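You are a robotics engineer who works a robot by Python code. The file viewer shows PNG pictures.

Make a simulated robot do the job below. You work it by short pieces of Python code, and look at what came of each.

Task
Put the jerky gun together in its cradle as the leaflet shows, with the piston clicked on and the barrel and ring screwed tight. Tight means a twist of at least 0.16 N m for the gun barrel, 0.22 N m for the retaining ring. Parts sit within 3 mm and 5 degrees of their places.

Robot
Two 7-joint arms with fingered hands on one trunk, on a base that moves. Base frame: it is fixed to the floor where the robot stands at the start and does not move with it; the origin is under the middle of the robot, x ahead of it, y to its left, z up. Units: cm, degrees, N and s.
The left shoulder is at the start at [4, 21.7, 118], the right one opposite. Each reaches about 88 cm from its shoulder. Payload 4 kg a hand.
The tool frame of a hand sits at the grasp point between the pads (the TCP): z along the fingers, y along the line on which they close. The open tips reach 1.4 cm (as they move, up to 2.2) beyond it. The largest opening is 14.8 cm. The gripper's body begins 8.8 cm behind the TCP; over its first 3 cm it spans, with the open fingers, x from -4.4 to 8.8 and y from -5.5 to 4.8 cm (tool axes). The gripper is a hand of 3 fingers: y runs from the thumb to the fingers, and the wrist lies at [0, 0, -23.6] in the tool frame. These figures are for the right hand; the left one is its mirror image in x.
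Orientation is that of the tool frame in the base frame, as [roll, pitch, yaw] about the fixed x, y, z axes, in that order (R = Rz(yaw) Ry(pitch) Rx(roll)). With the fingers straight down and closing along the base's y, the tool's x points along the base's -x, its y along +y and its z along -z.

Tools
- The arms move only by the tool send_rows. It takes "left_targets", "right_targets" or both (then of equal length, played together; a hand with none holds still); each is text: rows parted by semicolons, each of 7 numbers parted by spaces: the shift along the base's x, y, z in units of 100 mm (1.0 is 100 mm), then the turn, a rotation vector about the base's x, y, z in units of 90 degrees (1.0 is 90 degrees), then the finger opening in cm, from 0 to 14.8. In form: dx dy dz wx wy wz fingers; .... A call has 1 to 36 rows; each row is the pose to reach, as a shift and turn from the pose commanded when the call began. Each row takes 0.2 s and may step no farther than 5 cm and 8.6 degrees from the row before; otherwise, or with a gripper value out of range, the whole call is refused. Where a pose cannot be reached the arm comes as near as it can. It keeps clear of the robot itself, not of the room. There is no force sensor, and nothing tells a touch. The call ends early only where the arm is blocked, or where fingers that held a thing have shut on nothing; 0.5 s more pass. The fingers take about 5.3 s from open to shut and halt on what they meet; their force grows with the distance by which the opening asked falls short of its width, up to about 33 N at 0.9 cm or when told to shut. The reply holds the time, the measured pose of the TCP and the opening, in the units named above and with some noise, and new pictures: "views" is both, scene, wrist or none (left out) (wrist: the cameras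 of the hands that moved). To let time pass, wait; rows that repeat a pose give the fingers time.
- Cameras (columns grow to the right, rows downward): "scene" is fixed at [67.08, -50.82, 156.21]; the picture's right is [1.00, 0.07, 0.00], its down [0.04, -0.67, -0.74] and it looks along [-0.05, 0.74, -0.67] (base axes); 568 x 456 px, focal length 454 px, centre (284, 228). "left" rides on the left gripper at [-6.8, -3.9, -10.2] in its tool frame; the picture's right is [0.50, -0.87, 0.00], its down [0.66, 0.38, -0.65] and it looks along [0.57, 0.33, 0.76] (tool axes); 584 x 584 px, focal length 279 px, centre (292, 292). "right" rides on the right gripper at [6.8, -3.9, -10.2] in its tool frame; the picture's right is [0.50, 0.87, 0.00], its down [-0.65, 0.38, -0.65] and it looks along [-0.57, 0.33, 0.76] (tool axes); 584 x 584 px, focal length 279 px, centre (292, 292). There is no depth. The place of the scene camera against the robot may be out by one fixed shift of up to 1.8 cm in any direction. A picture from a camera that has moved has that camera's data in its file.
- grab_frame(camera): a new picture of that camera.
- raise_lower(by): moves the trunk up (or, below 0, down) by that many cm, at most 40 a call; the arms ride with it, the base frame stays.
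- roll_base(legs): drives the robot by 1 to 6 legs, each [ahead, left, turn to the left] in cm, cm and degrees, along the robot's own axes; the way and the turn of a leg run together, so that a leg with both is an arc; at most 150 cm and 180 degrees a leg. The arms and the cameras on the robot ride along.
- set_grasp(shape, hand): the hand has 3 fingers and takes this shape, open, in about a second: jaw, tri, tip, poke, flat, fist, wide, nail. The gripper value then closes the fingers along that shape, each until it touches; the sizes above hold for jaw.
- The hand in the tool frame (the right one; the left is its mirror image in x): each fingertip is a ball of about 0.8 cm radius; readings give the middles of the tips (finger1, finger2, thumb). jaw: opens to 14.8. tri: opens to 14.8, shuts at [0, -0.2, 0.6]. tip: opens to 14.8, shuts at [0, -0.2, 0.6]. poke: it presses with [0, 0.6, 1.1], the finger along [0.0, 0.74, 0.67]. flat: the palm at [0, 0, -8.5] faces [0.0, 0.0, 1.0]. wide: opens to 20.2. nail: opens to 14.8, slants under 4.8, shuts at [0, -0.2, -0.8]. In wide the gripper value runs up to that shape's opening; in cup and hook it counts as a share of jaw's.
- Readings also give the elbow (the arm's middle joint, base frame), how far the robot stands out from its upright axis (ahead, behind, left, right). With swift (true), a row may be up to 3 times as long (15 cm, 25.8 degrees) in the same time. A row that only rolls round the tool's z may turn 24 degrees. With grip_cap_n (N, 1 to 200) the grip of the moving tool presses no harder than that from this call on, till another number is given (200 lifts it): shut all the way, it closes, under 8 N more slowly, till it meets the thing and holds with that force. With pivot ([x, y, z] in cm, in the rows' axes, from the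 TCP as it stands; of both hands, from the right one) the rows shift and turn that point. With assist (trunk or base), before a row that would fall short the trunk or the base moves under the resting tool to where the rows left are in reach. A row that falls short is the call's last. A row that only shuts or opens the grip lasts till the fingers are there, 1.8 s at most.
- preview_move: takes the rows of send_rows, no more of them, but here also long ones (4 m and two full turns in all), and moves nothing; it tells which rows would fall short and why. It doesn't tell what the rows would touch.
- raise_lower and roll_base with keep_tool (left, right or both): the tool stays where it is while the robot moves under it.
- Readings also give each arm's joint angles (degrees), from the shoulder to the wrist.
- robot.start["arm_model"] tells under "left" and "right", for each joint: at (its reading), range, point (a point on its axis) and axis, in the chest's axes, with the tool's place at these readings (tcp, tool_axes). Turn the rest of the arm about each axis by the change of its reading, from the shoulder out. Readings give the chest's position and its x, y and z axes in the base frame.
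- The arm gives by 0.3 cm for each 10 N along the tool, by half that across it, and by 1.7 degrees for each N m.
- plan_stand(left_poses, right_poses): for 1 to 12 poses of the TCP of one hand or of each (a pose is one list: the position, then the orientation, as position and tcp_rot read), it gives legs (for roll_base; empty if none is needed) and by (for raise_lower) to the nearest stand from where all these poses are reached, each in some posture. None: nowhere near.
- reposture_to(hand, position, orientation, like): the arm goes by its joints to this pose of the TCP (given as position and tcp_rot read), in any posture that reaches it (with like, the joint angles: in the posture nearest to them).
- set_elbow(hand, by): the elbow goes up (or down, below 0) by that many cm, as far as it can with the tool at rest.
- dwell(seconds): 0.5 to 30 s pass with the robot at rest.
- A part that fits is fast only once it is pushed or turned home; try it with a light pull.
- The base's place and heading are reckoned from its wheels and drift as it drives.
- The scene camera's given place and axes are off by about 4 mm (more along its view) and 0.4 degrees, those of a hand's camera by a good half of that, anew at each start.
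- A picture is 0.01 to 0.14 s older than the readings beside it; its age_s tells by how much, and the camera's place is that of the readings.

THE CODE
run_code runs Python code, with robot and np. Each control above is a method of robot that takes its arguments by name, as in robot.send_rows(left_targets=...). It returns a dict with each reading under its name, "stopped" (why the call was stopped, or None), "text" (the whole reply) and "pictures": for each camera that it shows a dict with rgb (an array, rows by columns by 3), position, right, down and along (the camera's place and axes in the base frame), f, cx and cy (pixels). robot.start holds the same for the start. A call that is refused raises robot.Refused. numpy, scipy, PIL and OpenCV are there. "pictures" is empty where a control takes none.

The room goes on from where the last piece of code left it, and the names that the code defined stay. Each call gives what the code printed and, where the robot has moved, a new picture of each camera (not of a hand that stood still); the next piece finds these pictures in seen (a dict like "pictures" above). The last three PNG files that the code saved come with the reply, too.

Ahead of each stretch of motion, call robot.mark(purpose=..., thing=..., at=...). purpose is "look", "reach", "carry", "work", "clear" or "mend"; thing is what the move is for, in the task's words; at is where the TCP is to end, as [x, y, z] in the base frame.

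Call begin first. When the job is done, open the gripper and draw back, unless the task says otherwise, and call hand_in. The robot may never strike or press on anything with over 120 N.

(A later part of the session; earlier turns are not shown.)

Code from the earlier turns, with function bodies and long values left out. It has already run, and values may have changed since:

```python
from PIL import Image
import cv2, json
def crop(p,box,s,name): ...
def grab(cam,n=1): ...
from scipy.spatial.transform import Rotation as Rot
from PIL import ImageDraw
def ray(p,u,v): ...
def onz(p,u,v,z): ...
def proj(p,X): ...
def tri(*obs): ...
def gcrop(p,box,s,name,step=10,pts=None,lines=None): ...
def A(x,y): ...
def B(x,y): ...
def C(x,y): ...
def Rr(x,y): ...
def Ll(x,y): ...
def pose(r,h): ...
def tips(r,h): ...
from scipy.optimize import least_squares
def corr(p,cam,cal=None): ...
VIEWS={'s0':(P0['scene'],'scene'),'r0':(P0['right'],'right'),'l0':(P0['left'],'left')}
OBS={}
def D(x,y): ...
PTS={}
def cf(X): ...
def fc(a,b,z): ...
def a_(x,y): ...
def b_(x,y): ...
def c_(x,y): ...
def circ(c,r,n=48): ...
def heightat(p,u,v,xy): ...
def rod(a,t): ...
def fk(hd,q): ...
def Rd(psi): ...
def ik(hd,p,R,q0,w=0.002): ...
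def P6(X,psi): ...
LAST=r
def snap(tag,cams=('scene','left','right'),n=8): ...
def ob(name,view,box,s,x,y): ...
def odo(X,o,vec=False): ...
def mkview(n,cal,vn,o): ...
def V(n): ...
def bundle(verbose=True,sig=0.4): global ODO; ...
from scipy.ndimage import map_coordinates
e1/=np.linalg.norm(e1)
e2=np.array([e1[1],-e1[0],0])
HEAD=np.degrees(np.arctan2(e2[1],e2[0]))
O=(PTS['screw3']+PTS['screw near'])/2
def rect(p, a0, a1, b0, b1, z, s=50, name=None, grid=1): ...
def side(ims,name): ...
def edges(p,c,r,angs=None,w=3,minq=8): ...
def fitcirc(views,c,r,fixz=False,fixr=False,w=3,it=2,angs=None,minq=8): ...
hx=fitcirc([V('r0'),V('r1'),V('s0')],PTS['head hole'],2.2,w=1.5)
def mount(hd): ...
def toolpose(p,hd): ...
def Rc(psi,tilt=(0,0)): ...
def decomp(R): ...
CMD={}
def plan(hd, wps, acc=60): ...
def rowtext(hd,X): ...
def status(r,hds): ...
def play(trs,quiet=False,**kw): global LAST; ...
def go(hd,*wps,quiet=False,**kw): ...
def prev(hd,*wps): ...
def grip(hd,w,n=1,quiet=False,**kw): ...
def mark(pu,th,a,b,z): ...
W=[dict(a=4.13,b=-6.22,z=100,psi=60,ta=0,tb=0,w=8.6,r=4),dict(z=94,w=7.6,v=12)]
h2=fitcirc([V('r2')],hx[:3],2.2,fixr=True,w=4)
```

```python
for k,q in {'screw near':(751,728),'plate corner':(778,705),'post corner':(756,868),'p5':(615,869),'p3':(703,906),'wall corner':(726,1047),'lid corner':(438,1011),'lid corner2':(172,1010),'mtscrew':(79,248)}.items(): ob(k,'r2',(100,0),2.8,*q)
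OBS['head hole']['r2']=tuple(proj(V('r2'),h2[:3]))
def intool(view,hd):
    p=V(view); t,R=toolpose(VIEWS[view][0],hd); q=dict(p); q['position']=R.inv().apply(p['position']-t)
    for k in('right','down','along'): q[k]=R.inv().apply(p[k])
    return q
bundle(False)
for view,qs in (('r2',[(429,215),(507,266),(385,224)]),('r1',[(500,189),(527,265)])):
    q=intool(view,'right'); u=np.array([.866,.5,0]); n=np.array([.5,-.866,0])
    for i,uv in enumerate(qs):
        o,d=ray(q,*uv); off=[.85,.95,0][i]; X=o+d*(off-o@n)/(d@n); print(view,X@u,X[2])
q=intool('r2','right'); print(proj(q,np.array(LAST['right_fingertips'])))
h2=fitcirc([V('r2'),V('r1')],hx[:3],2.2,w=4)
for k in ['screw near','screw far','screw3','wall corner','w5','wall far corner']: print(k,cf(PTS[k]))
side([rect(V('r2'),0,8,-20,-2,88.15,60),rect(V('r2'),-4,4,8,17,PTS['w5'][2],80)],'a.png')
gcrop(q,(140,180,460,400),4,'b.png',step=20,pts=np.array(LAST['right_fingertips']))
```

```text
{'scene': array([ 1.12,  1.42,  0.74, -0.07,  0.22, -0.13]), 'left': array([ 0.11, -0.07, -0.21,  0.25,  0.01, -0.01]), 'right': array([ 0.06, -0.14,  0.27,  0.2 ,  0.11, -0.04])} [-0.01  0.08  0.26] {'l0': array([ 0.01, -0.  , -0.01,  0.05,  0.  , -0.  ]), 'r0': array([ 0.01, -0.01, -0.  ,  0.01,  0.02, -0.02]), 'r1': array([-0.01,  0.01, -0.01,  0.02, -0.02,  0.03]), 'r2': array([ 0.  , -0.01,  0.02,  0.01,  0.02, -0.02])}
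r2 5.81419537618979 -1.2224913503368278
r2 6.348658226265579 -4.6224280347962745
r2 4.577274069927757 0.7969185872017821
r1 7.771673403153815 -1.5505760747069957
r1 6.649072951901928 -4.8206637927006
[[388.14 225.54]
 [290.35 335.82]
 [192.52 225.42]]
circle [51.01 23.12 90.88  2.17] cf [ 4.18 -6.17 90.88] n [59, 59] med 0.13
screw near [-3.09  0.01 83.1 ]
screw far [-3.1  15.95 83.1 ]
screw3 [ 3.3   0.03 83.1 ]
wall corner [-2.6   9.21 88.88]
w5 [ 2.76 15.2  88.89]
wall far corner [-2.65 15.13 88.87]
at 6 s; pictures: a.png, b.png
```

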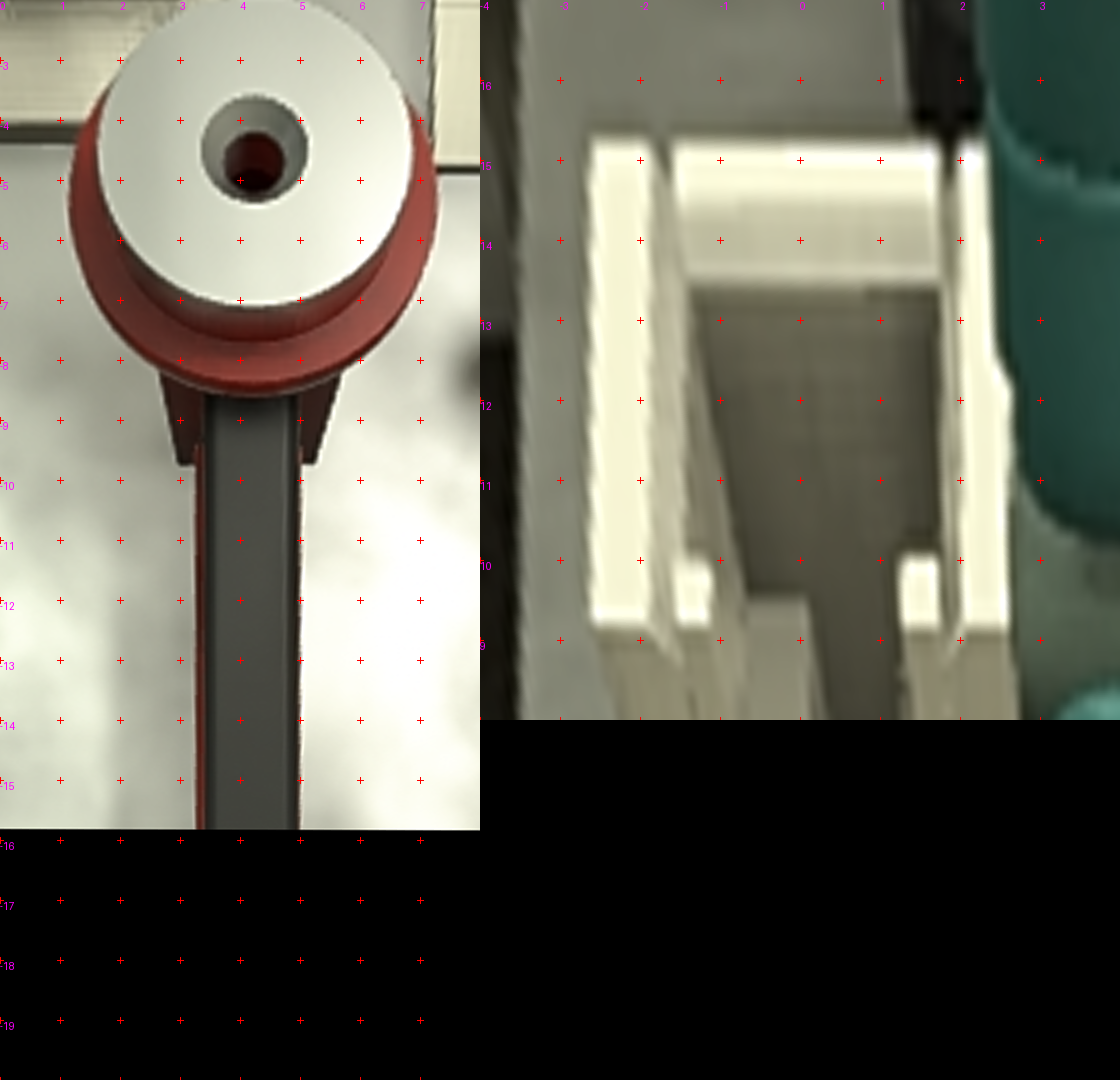

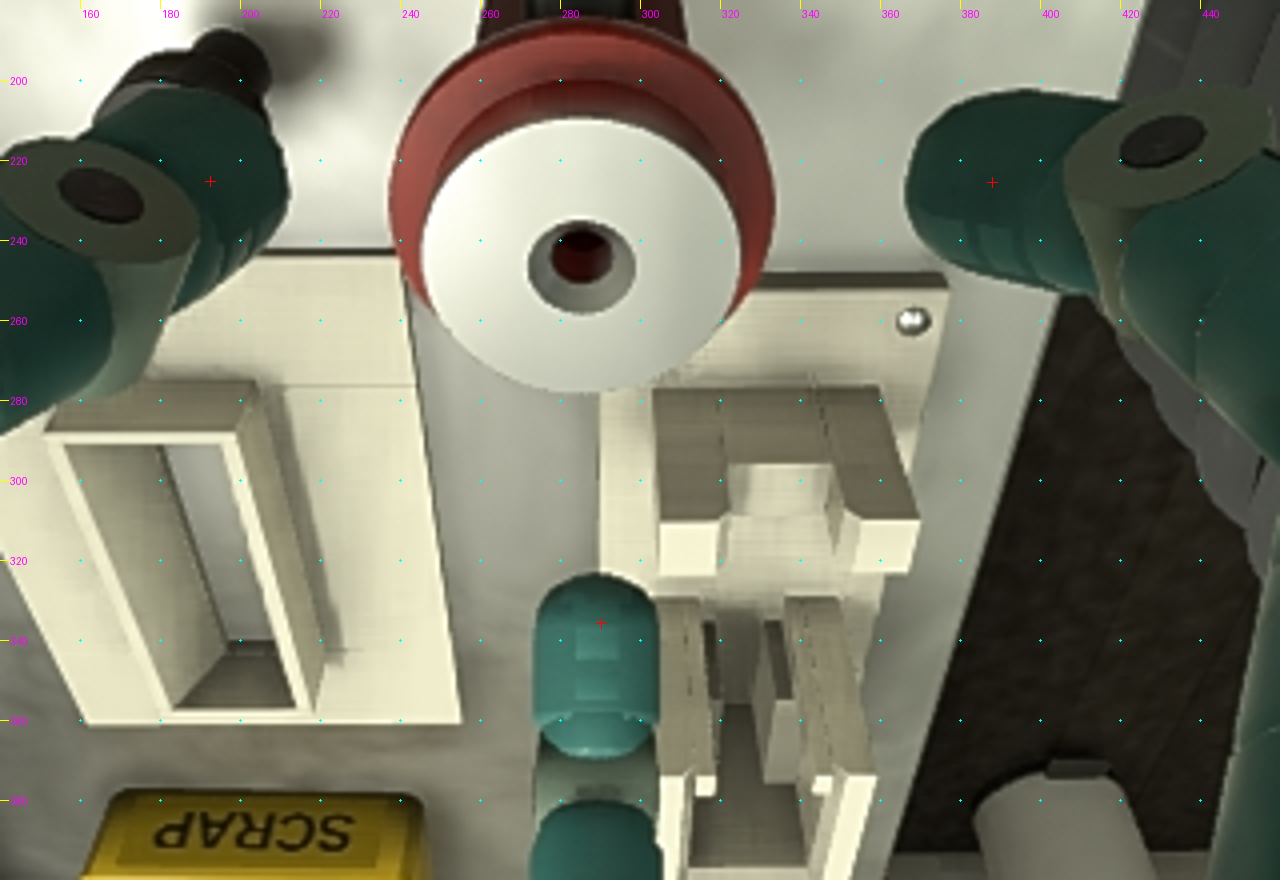

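```python
def sync(hd):
    p,R=toolpose(robot.grab_frame(camera=hd)['pictures'][hd],hd); ps,t=decomp(R)
    ps=CMD[hd][3]+(ps-CMD[hd][3]+180)%360-180
    CMD[hd][:6]=[*cf(p),ps,*t]
sync('right')
mark('reach','jerky gun handle',4.16,-6.17,90.05)
go('right',dict(a=4.16,b=-6.17,z=92,psi=60,ta=0,tb=0,r=1,v=10),dict(z=90.05,w=6.8,v=8))
grip('right',0,grip_cap_n=25)
snap('3',('right',))
h3=fitcirc([V('r3')],h2[:3],2.17,fixr=True,w=5)
```

```text
right cmd [ 4.16 -6.17 90.05 60.    0.    0.    6.8 ] 
   read [ 4.08 -6.12 90.12] 60.18 [ 0.47 -0.39] w 6.64 | cam [ 4.32 -6.24 90.16] 60.21 [ 0.24 -0.29] 
   tips [[3.68, 2.16, 0.58], [-3.54, 2.08, 0.63], [-0.02, -4.21, 0.52]] q [90.1, 26.9, -98.2, 115.6, -124.1, 98.7, 88.8]
   t 7.4 stopped None chest [9.05, 16.85, 117.87]
right cmd [ 4.16 -6.17 90.05 60.    0.    0.    0.  ] 
   read [ 4.05 -6.14 90.  ] 60.18 [ 0.52 -0.3 ] w 5.09 | cam [ 4.07 -6.24 90.07] 60.21 [ 0.35 -0.28] 
   tips [[2.69, 1.51, 0.59], [-2.89, 1.92, 0.5], [-0.03, -3.16, 0.47]] q [90.0, 26.9, -98.2, 115.7, -124.2, 98.6, 88.9]
   t 8.9 stopped None chest [9.06, 16.85, 117.87]
circle [50.93 23.25 90.88  2.17] cf [ 4.14 -6.02 90.88] n [59] med 0.15
at 9 s; pictures: scene, right
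```

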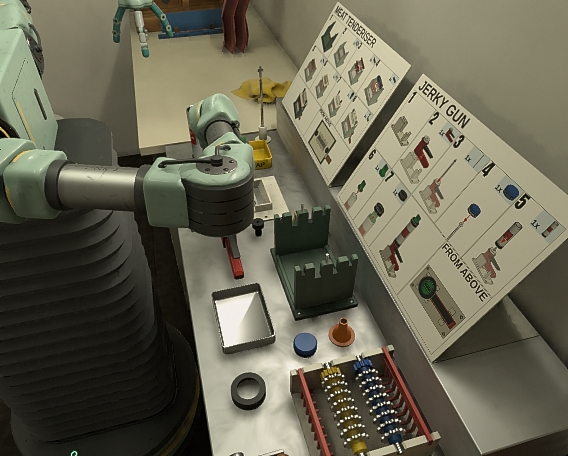

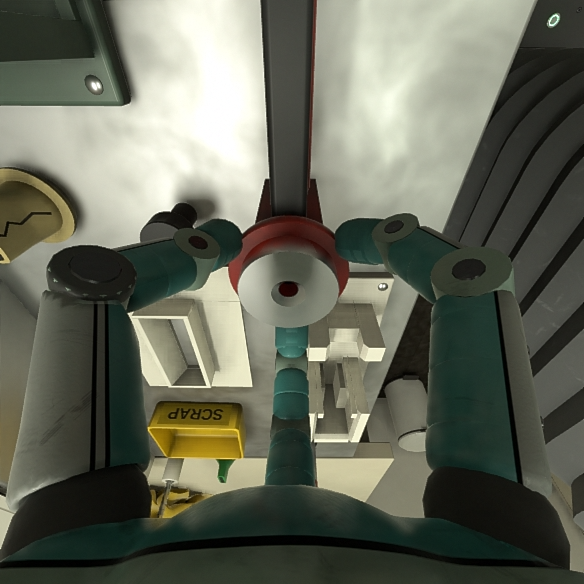

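```python
gcrop(intool('r3','right'),(180,160,420,360),5,'a.png',step=20,pts=np.array(LAST['right_fingertips']))
mark('carry','jerky gun handle',0.08,12.05,93.7)
go('right',dict(z=98.6,v=10,r=1.5),dict(a=0.05,b=12.03,v=14,r=1),dict(z=97.8,v=5))
snap('4',('scene','right'))
h4=fitcirc([V('r4')],fc(.08,12.2,98.6),2.17,fixr=True,w=6)
gcrop(intool('r4','right'),(180,0,420,360),3.5,'b.png',step=20,pts=np.array(LAST['right_fingertips']))
gcrop(V('s4'),(150,100,260,250),7,'c.png')
```

```text
right cmd [ 0.05 12.03 97.8  60.    0.    0.    0.  ] 
   read [-0.06 11.95 97.79] 60.28 [ 0.48 -0.16] w 5.06 | cam [ 0.01 11.89 97.9 ] 60.21 [ 0.39 -0.08] 
   tips [[2.61, 1.56, 0.55], [-3.02, 1.69, 0.46], [-0.03, -3.16, 0.47]] q [96.9, -1.3, -90.7, 100.7, -117.3, 105.9, 98.4]
   t 12.1 stopped None chest [9.05, 16.83, 117.93]
circle [41.19 39.09 98.75  2.17] cf [ 0.16 12.15 98.75] n [57] med 0.28
at 12 s; pictures: scene, right, a.png, b.png, c.png
```

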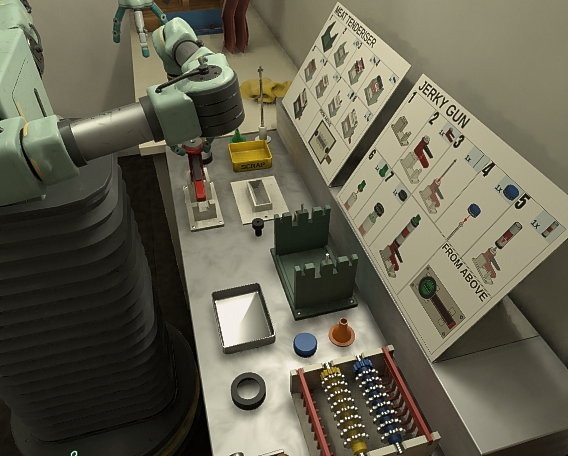

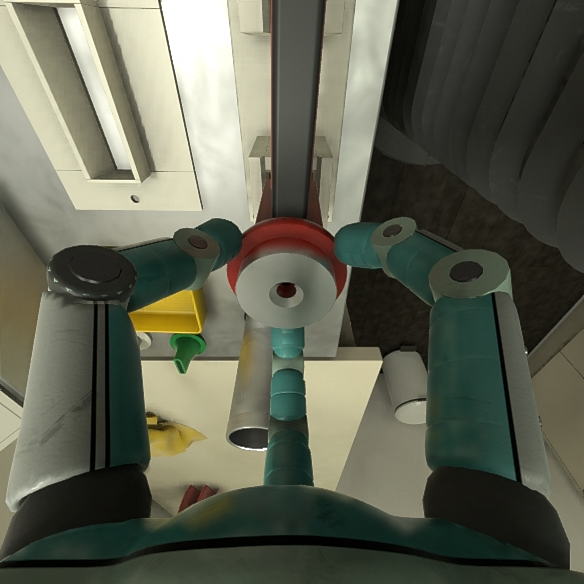

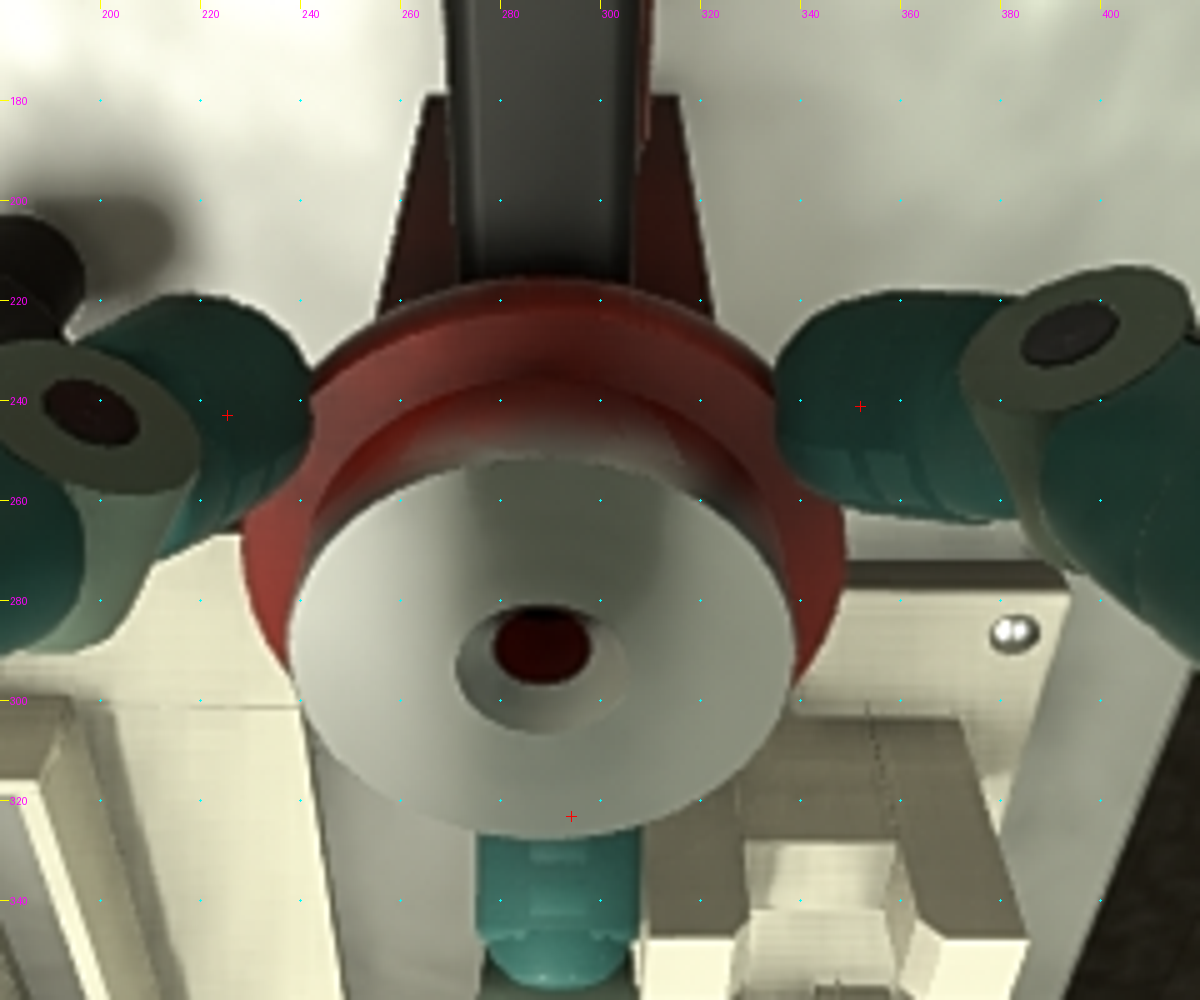

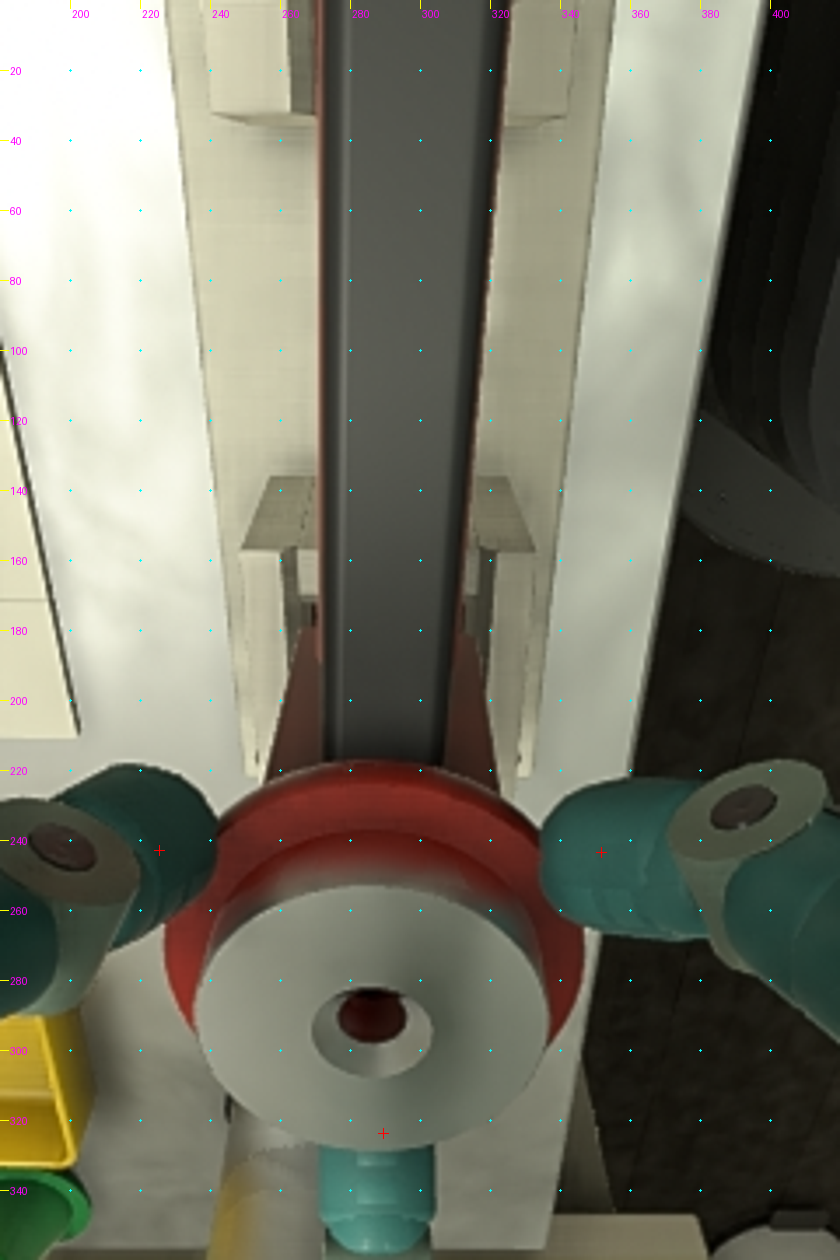

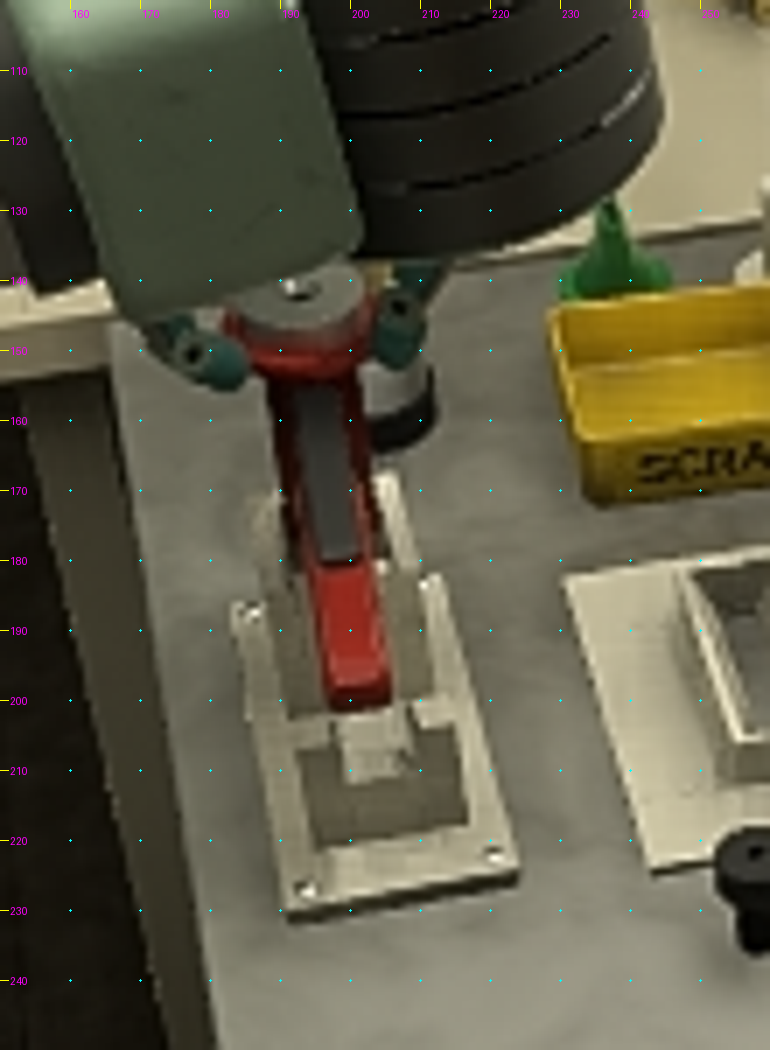

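```python
v=V('r4'); f4=lambda x,y:(180+x/3.5,y/3.5)
for z in(96.1,95.8):
    print([ (cf(onz(v,*f4(*a),z))+cf(onz(v,*f4(*b),z)))/2 for a,b in [((326,0),(505,0)),((326,760),(443,760))]])
print('walls',[cf(onz(v,*f4(*a),88.88)) for a in [(240,549),(536,552)]])
print('posts',[cf(onz(v,*f4(*a),87.6)) for a in [(211,112),(567,116)]])
print('body',[cf(onz(v,*f4(*a),90.2)) for a in [(302,629),(469,633)]])
v=V('s4'); g4=lambda x,y:(150+x/7,100+y/7)
def onb(p,u,v,b):
    o,d=ray(p,u,v); return cf(o+d*(b-cf(o)[1])/(d@e1))
def ona(p,u,v,a):
    o,d=ray(p,u,v); return cf(o+d*(a-cf(o)[0])/(d@e2))
print('trig end',onb(v,*g4(338,562),.7),'grip end',onb(v,*g4(361,711),0.3),'hole',onb(v,*g4(299,289),12.15))
v=V('s0');print('was',onb(v,*b_(414,760),-17.62),onb(v,*b_(445,1036),-18.02),onb(v,*b_(275,170),-6.17))
```

```text
[array([-0.22,  3.04, 96.1 ]), array([ 0.04,  9.8 , 96.1 ])]
[array([-0.22,  3.01, 95.8 ]), array([ 0.04,  9.95, 95.8 ])]
walls [array([ 2.69,  9.26, 88.88]), array([-2.65,  9.28, 88.88])]
posts [array([ 2.71,  3.45, 87.6 ]), array([-2.67,  3.47, 87.6 ])]
body [array([ 1.53, 10.21, 90.2 ]), array([-1.42, 10.26, 90.2 ])]
trig end [-0.4   0.7  95.67] grip end [-0.4  0.3 90. ] hole [ 0.18 12.15 98.66]
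was [  4.11 -17.62  88.16] [  4.14 -18.02  82.1 ] [ 4.17 -6.17 90.87]
at 12 s; pictures: none, as the robot has not moved
```

```python
go('right',dict(da=-.1,db=.07,z=97.0,dpsi=2.3,ta=-1.3,v=3,om=8),dict(z=94.3,v=4))
snap('5',('scene','right'))
h5=fitcirc([V('r5')],fc(.05,12.2,95.2),2.17,fixr=True,w=6)
gcrop(intool('r5','right'),(180,0,420,360),3.5,'b.png',step=20,pts=np.array(LAST['right_fingertips']))
gcrop(V('s5'),(150,100,260,250),7,'c.png')
```

```text
right cmd [-0.05 12.1  94.3  62.3  -1.3   0.    0.  ] 
   read [-0.13 12.09 94.3 ] 62.58 [-0.99 -0.16] w 5.06 | cam [-0.07 12.07 94.3 ] 62.64 [-1.1  -0.21] 
   tips [[2.61, 1.56, 0.55], [-3.02, 1.65, 0.45], [-0.03, -3.16, 0.47]] q [94.1, -2.5, -94.2, 100.2, -119.5, 103.7, 97.5]
   t 13.8 stopped None chest [9.03, 16.88, 117.93]
circle [41.02 39.27 95.08  2.17] cf [ 0.06 12.37 95.08] n [57] med 0.17
at 14 s; pictures: scene, right, b.png, c.png
```

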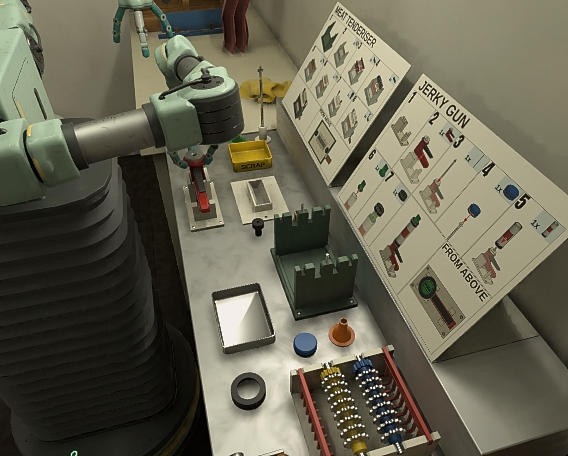

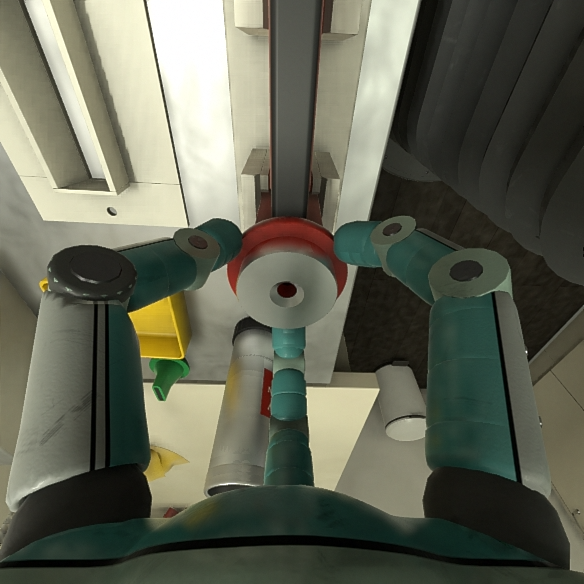

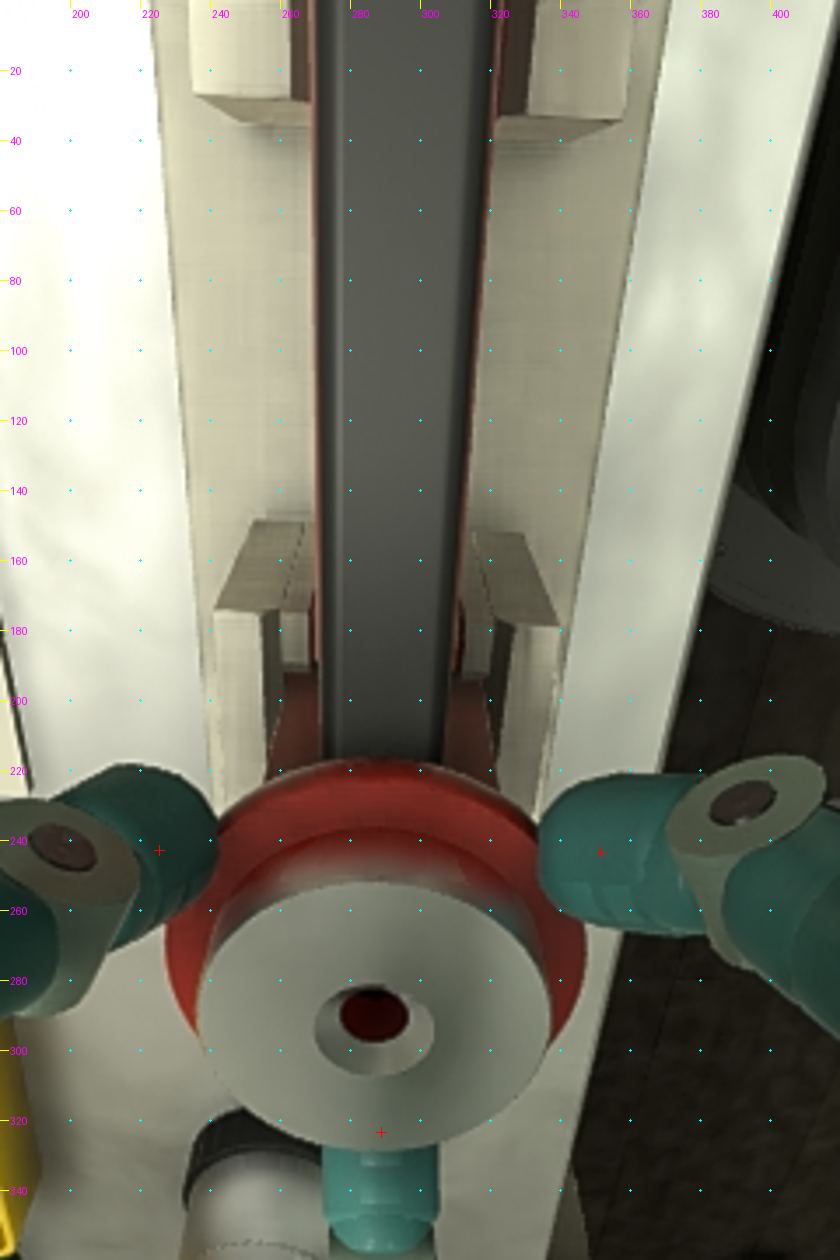

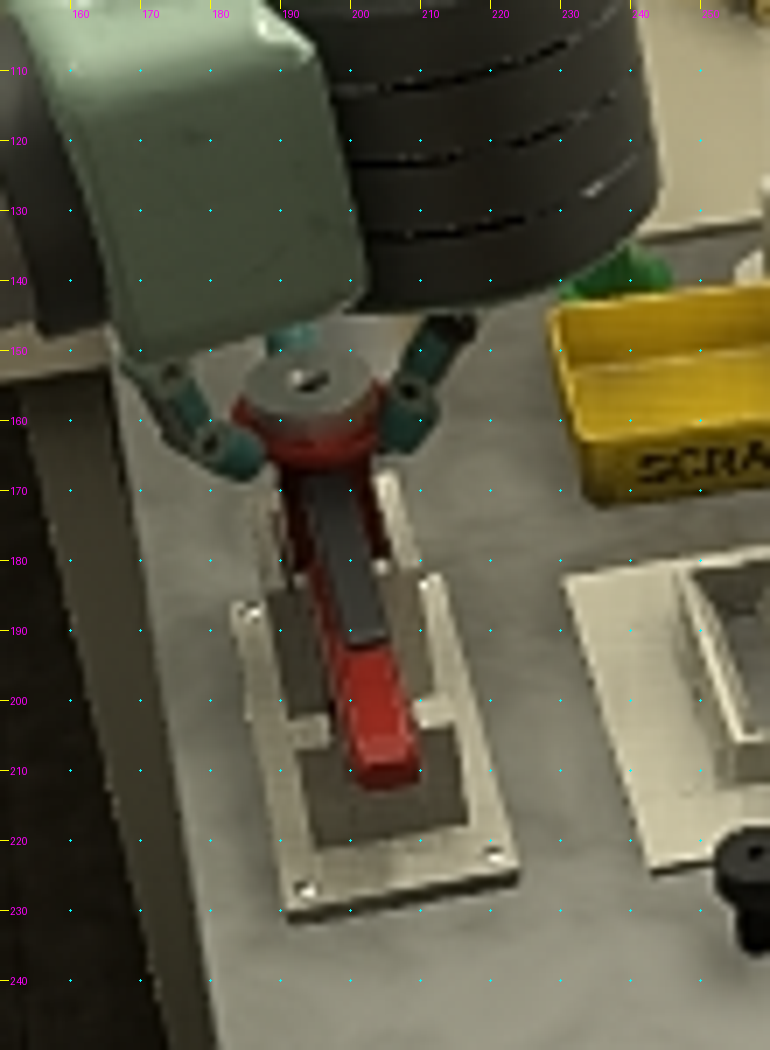

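```python
go('right',dict(z=93.5,db=-.06,ta=-.9,v=3))
snap('6a',('right',),2); fitcirc([V('r6a')],fc(.05,12.2,94.4),2.17,fixr=True,w=6)
mark('clear','jerky gun handle',0,12.1,93.5)
grip('right',7.6)
snap('6',('scene','right'))
h6=fitcirc([V('r6')],fc(.05,12.2,94.4),2.17,fixr=True,w=6)
gcrop(V('s6'),(150,100,260,250),7,'c.png')
r0,s0,l0=V('r0'),V('s0'),V('l0')
def E(x,y): return (60+x/6,150+y/6)
gcrop(s0,(220,240,420,440),5.5,'a.png')
print('slot',cf(onz(l0,190/4,310/4,87.4)),cf(onz(l0,160/4,440/4,87.4)))
px=fitcirc([r0,s0],PTS['piston top'],2.1,w=1.5)
print('rack base',cf(onz(r0,*E(378,480),82.4)),cf(onz(r0,*E(472,920),82.4)),'frame base',cf(onz(r0,*E(843,690),82.4)))
```

```text
right cmd [-0.05 12.04 93.5  62.3  -0.9   0.    0.  ] 
   read [-0.24 12.08 93.81] 62.58 [-0.81 -0.26] w 5.06 | cam [-0.05 11.87 93.83] 62.47 [-0.72 -0.22] 
   tips [[2.61, 1.56, 0.55], [-3.02, 1.65, 0.45], [-0.03, -3.16, 0.47]] q [93.4, -2.3, -94.5, 100.4, -120.0, 103.2, 97.8]
   t 14.7 stopped None chest [9.06, 16.84, 117.84]
circle [41.1  39.03 94.71  2.17] cf [ 0.05 12.12 94.71] n [58] med 0.19
right cmd [-0.05 12.04 93.5  62.3  -0.9   0.    7.6 ] 
   read [-0.1  12.05 93.59] 62.48 [-0.9  -0.21] w 7.57 | cam [-0.02 11.94 93.53] 62.53 [-0.83 -0.24] 
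   tips [[3.91, 2.31, 0.59], [-4.08, 2.38, 0.63], [0.0, -4.52, 0.5]] q [93.2, -2.3, -94.7, 100.3, -120.2, 103.1, 98.0]
   t 15.8 stopped None chest [9.03, 16.77, 117.97]
circle [41.08 39.12 94.64  2.17] cf [ 0.07 12.21 94.64] n [57] med 0.24
slot [14.09 33.27 87.4 ] [14.06 36.64 87.4 ]
circle [69.28 -3.93 84.35  1.99] cf [ 12.52 -37.73  84.35] n [56, 57] med 0.19
rack base [  7.62 -45.07  82.4 ] [ 25.67 -45.14  82.4 ] frame base [ 12.71 -31.73  82.4 ]
at 16 s; pictures: scene, right, c.png, a.png
```

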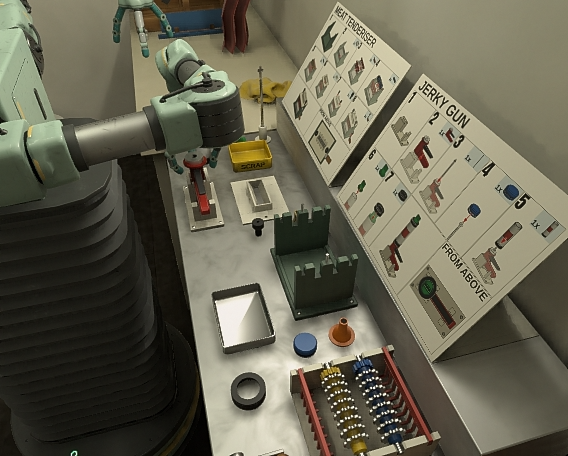

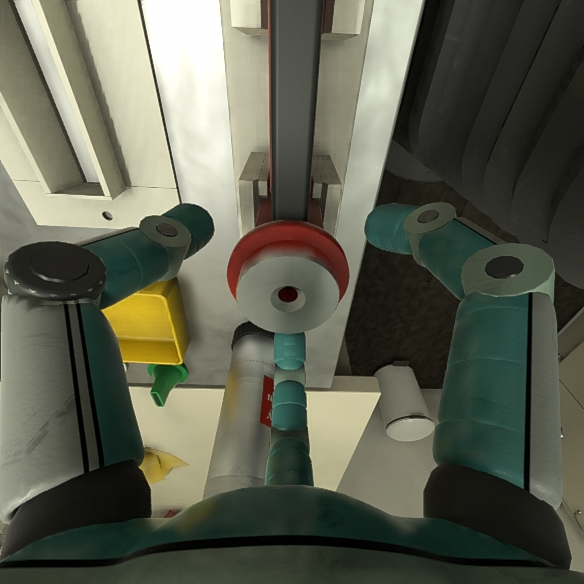

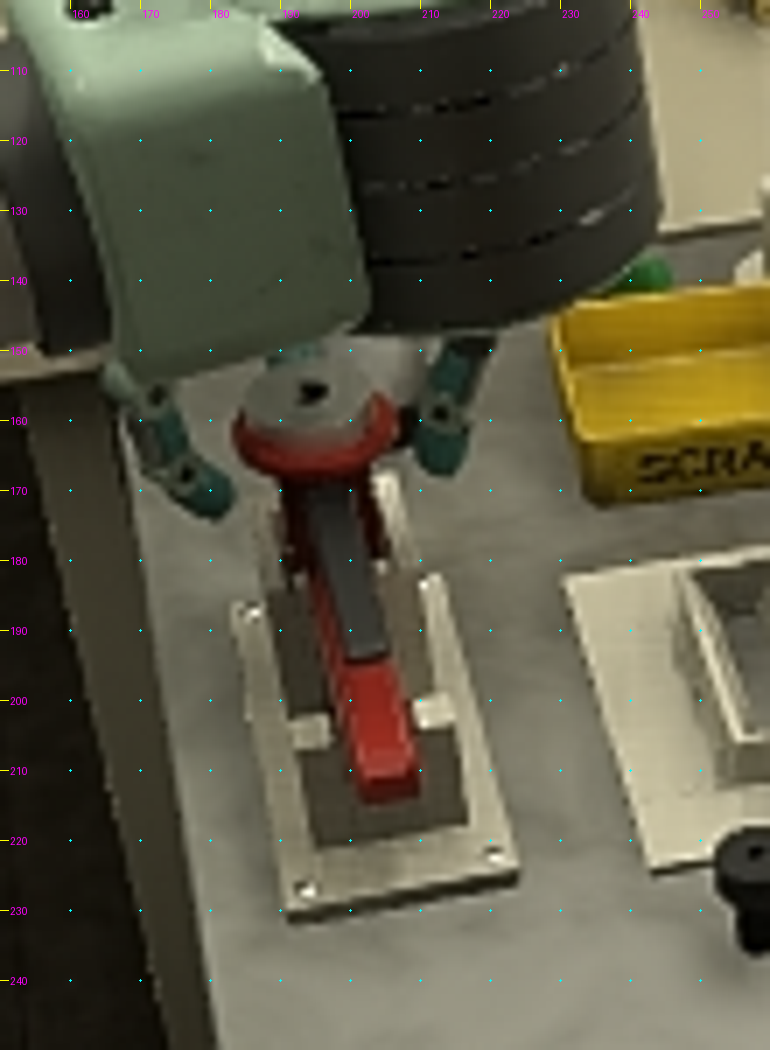

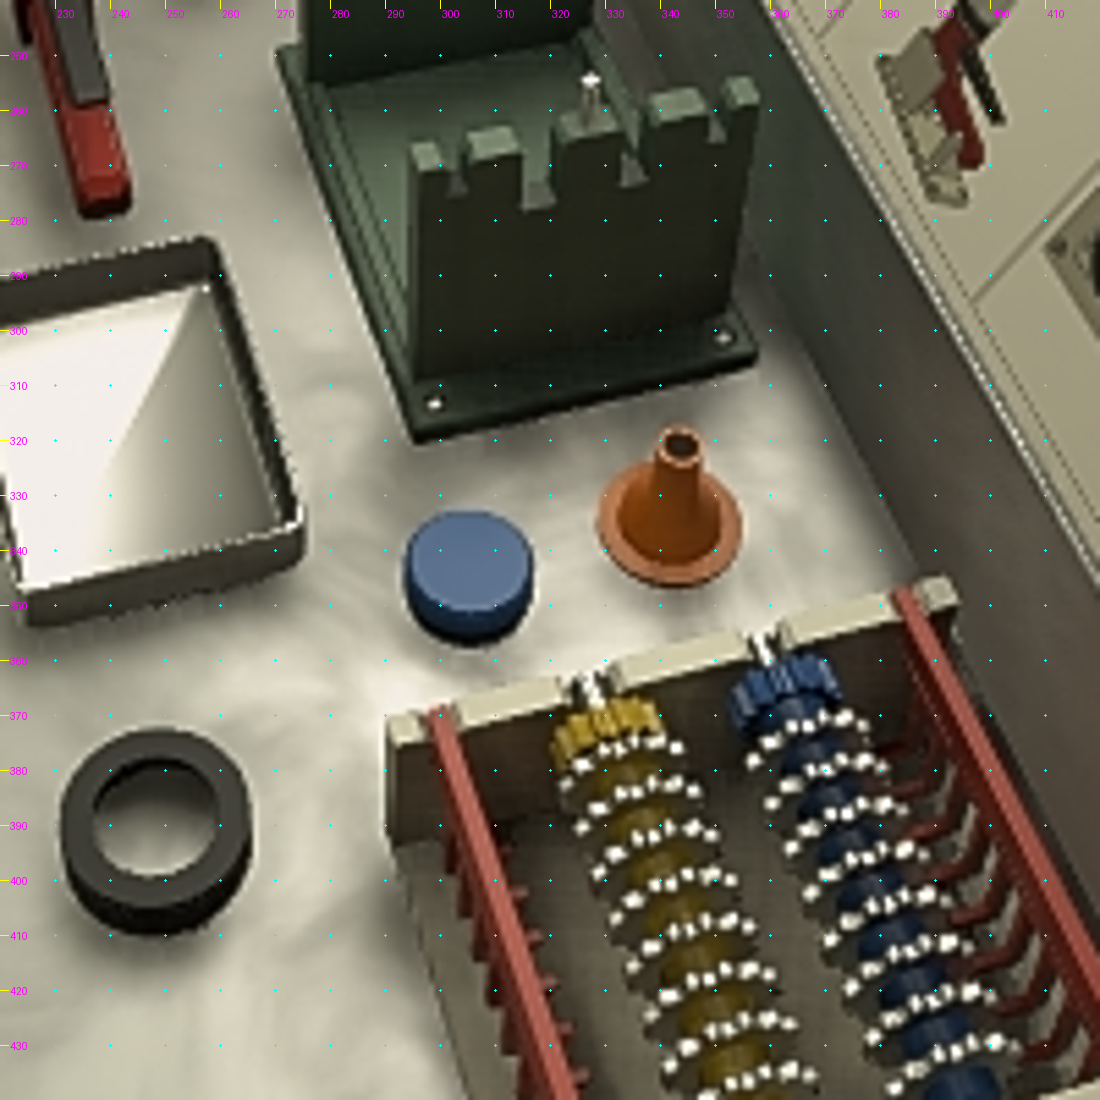

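```python
def G(x,y): return (220+x/5.5,240+y/5.5)
print('grip end',onb(V('s6'),*g4(390,802),0.35),'hole',onb(V('s6'),*g4(311,391),12.2))
w0=onz(s0,*G(415,380),83); print('wall',cf(w0),onb(s0,*G(413,170),cf(w0)[1]))
print('rack',onb(s0,*G(388,716),-45.6),onb(s0,*G(946,578),-45.6))
print('tray',cf(onz(s0,*G(303,560),82.35)),cf(onz(s0,*G(30,627),82.35)),onb(s0,*G(297,530),-34.5))
gx=fitcirc([s0],onz(s0,*G(155,816),84.4),2.9,fixz=True,w=1.2,angs=[np.arange(0,180,6)])
WR=[dict(z=101,psi=62,ta=0,v=12,r=3),dict(a=5,b=-30,z=101,psi=45,w=7,v=22,r=6),dict(a=12.5,b=-37.7,z=97,psi=35,w=6)]
WL=[dict(a=21.7,b=34.75,z=112,psi=0,ta=0,tb=0,w=5,r=3,v=18),dict(z=108.5,w=4,v=8)]
prev('right',*WR); prev('left',*WL)
```

```text
grip end [ 0.1   0.35 85.98] hole [ 0.07 12.2  94.65]
wall [ 13.2  -29.23  83.  ] [ 12.89 -29.23  94.16]
rack [  7.39 -45.6   89.86] [ 24.9  -45.6   89.84]
tray [  7.55 -35.02  82.35] [ -1.79 -35.14  82.35] [  7.49 -34.5   83.39]
circle [ 60.1  -13.62  84.4    2.88] cf [  0.66 -43.86  84.4 ] n [30] med 0.06
17 rows: every row is in reach
right fingertips at the last pose, as now bent (base frame): [[65.0, -5.8, 96.4], [69.6, 0.6, 96.4], [72.8, -6.6, 96.4]]
21 rows: every row is in reach
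left fingertips at the last pose, as now bent (base frame): [[59.2, 73.3, 108.3], [45.8, 68.7, 108.3], [56.5, 59.4, 108.3]]
at 16 s; pictures: scene
```

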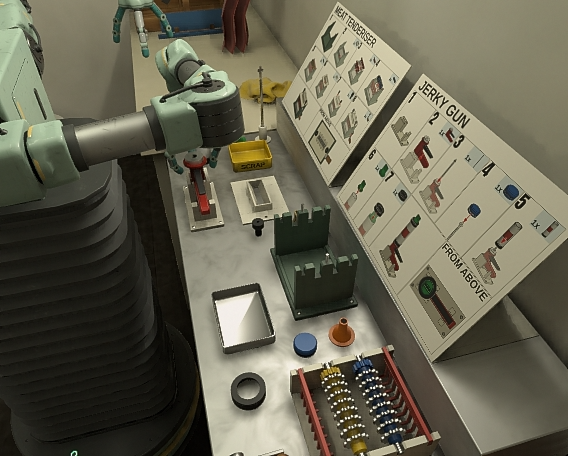

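```python
WR=[dict(z=101,psi=62,ta=0,v=12,r=3),dict(a=7,b=-30,z=101,psi=52,w=6.5,v=22,r=6),dict(a=12.5,b=-37.7,z=98,psi=50,w=6,r=2),dict(z=92,v=12)]
mark('reach','piston',12.5,-37.7,92)
go('right',*WR)
mark('reach','rod',21.7,34.75,100.6)
go('left',*WL)
snap('7')
gcrop(V('l7'),(170,130,420,400),4.5,'a.png',step=20,pts=[PTS[k] for k in('rod top','rod collar','holder top','noz top','tray corner')])
px=fitcirc([V('r7'),V('s0'),V('r0')],px[:3],2.0,w=3)
```

```text
right cmd [ 12.5 -37.7  92.   50.    0.    0.    6. ] 
   read [ 12.36 -37.77  91.98] 50.18 [ 0.31 -0.26] w 6.0 | cam [ 12.42 -37.88  91.92] 50.32 [ 0.29 -0.13] 
   tips [[3.28, 1.92, 0.6], [-3.29, 1.9, 0.64], [-0.02, -3.89, 0.55]] q [96.1, 59.8, -103.1, 92.8, -117.1, 97.8, 42.6]
   t 20.2 stopped None chest [9.19, 16.56, 117.9]
left cmd [ 21.7   34.75 108.5    0.     0.     0.     4.  ] 
   read [ 21.42  34.45 108.8 ] 0.18 [-0.   0.1] w 3.77 | cam [ 21.49  34.39 108.67] 0.16 [-0.12  0.08] 
   tips [[-2.32, 1.36, 0.58], [2.35, 1.45, 0.58], [-0.01, -2.77, 0.61]] q [-60.2, 144.9, 57.2, 64.1, -96.2, 106.9, -102.5]
   t 25.7 stopped None chest [9.4, 16.6, 117.9]
circle [69.46 -3.95 84.16  2.01] cf [ 12.69 -37.81  84.16] n [43, 56, 56] med 0.3
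at 26 s; pictures: scene, right, left, a.png
```

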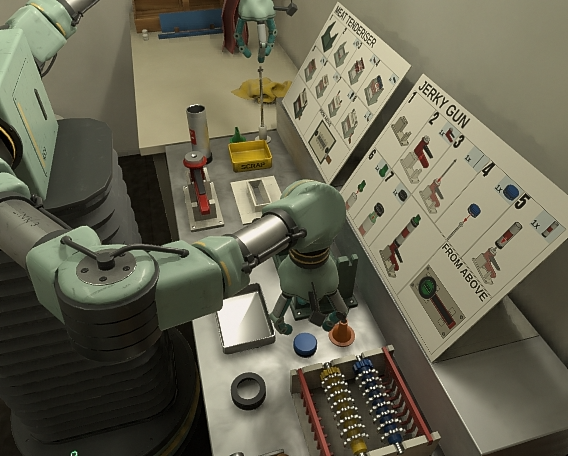

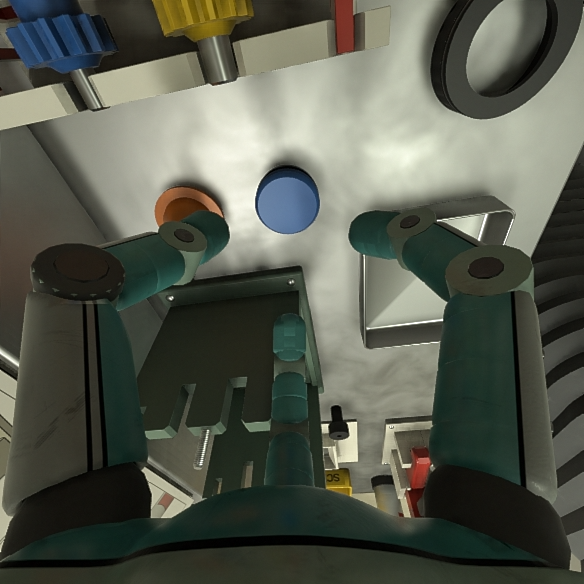

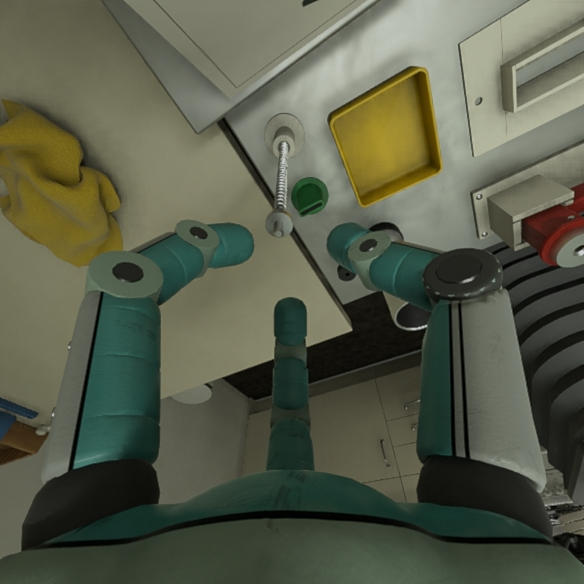

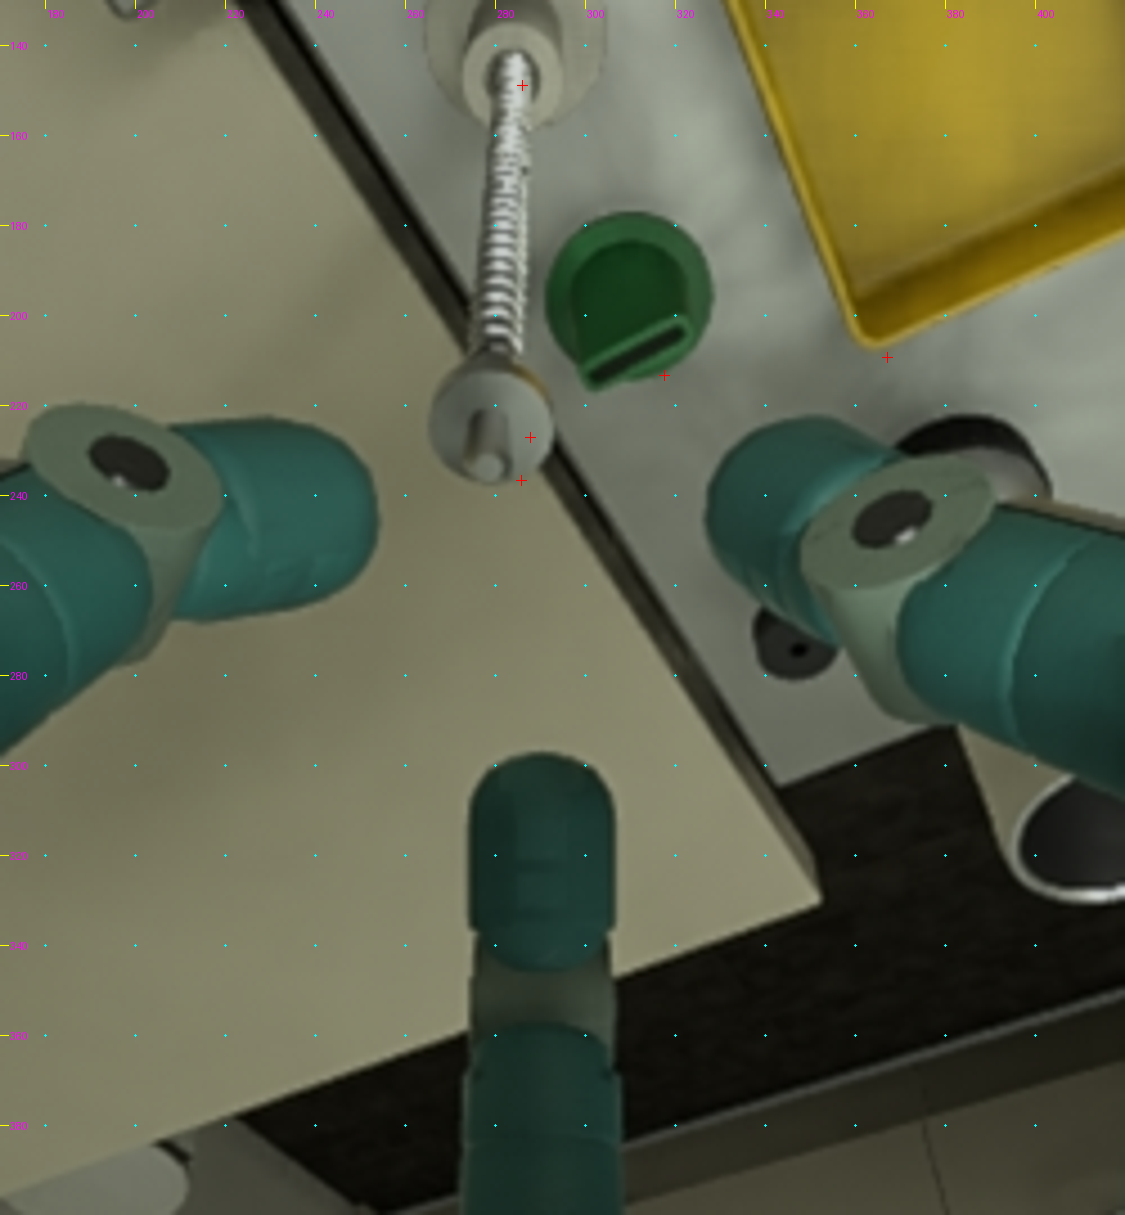

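```python
prev('left',dict(z=100.6,w=4))
prev('left',dict(z=114,r=2),dict(a=0,b=12.2,r=2),dict(z=100.6))
prev('left',dict(z=114,r=2),dict(a=0,b=12.2,r=2),dict(z=122))
print(LAST['text'])
pp=list(PTS.values())
gcrop(V('l7'),(400,20,584,300),4.5,'a.png',pts=pp)
gcrop(V('l7'),(255,105,345,245),9,'b.png',pts=pp)
gcrop(V('s7'),(225,20,295,150),9,'c.png',pts=pp+list(tips(LAST,'left')))
```

```text
4 rows: every row is in reach
left fingertips at the last pose, as now bent (base frame): [[55.7, 69.3, 100.4], [51.1, 67.7, 100.4], [54.8, 64.5, 100.4]]
16 rows: left hand would fall short: row 11, 12, 13, 14, 15, 16 (row 11: joint 2 at its end (1 is at the shoulder); short by 1.3 cm and 1.0 degrees; another posture of the arm reaches the last pose; with assist the robot looks for a place from which the rows are in reach)
left fingertips at the last pose, as now bent (base frame): [[42.6, 40.8, 100.4], [38.1, 39.2, 100.4], [41.7, 36.1, 100.4]]
14 rows: left hand would fall short: row 11, 12, 13, 14 (row 11: joint 2 at its end (1 is at the shoulder); short by 2.4 cm and 1.0 degrees; another posture of the arm reaches the last pose; with assist the robot looks for a place from which the rows are in reach)
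left fingertips at the last pose, as now bent (base frame): [[42.6, 40.8, 121.8], [38.1, 39.2, 121.8], [41.7, 36.1, 121.8]]
clock: 25.7
left_position: [53.92, 67.15, 108.8]
left_tcp_rot: [-180.0, -0.1, -160.6]
left_width: 3.77
left_shape: jaw
left_fingertips: [[-2.32, 1.36, 0.58], [2.35, 1.45, 0.58], [-0.01, -2.77, 0.61]]
left_joint angles: [-60.2, 144.9, 57.2, 64.1, -96.2, 106.9, -102.5]
left_elbow: [25.46, 65.42, 132.21]
right_position: [69.23, -4.16, 91.94]
right_tcp_rot: [179.9, 0.4, -110.6]
right_width: 6.0
right_shape: jaw
right_fingertips: [[3.28, 1.92, 0.6], [-3.29, 1.9, 0.64], [-0.02, -3.89, 0.55]]
right_joint angles: [96.1, 60.1, -103.1, 93.2, -117.2, 97.8, 42.7]
right_elbow: [49.57, -24.24, 119.74]
left joints allow a turn about the tool's z of: [70.0, -270.0]
trunk travel left (down, up): [-35.0, 15.5]
robot x, y, heading: [8.45, 16.78, 19.5]
stands out: [68.9, 27.6, 48.2, 59.0]
chest position: [9.4, 16.6, 117.9]
chest axes: [[0.943, 0.3328, -0.0047], [-0.3328, 0.943, 0.0005], [0.0046, 0.0011, 1.0]]
at 26 s; pictures: scene, a.png, b.png, c.png
```

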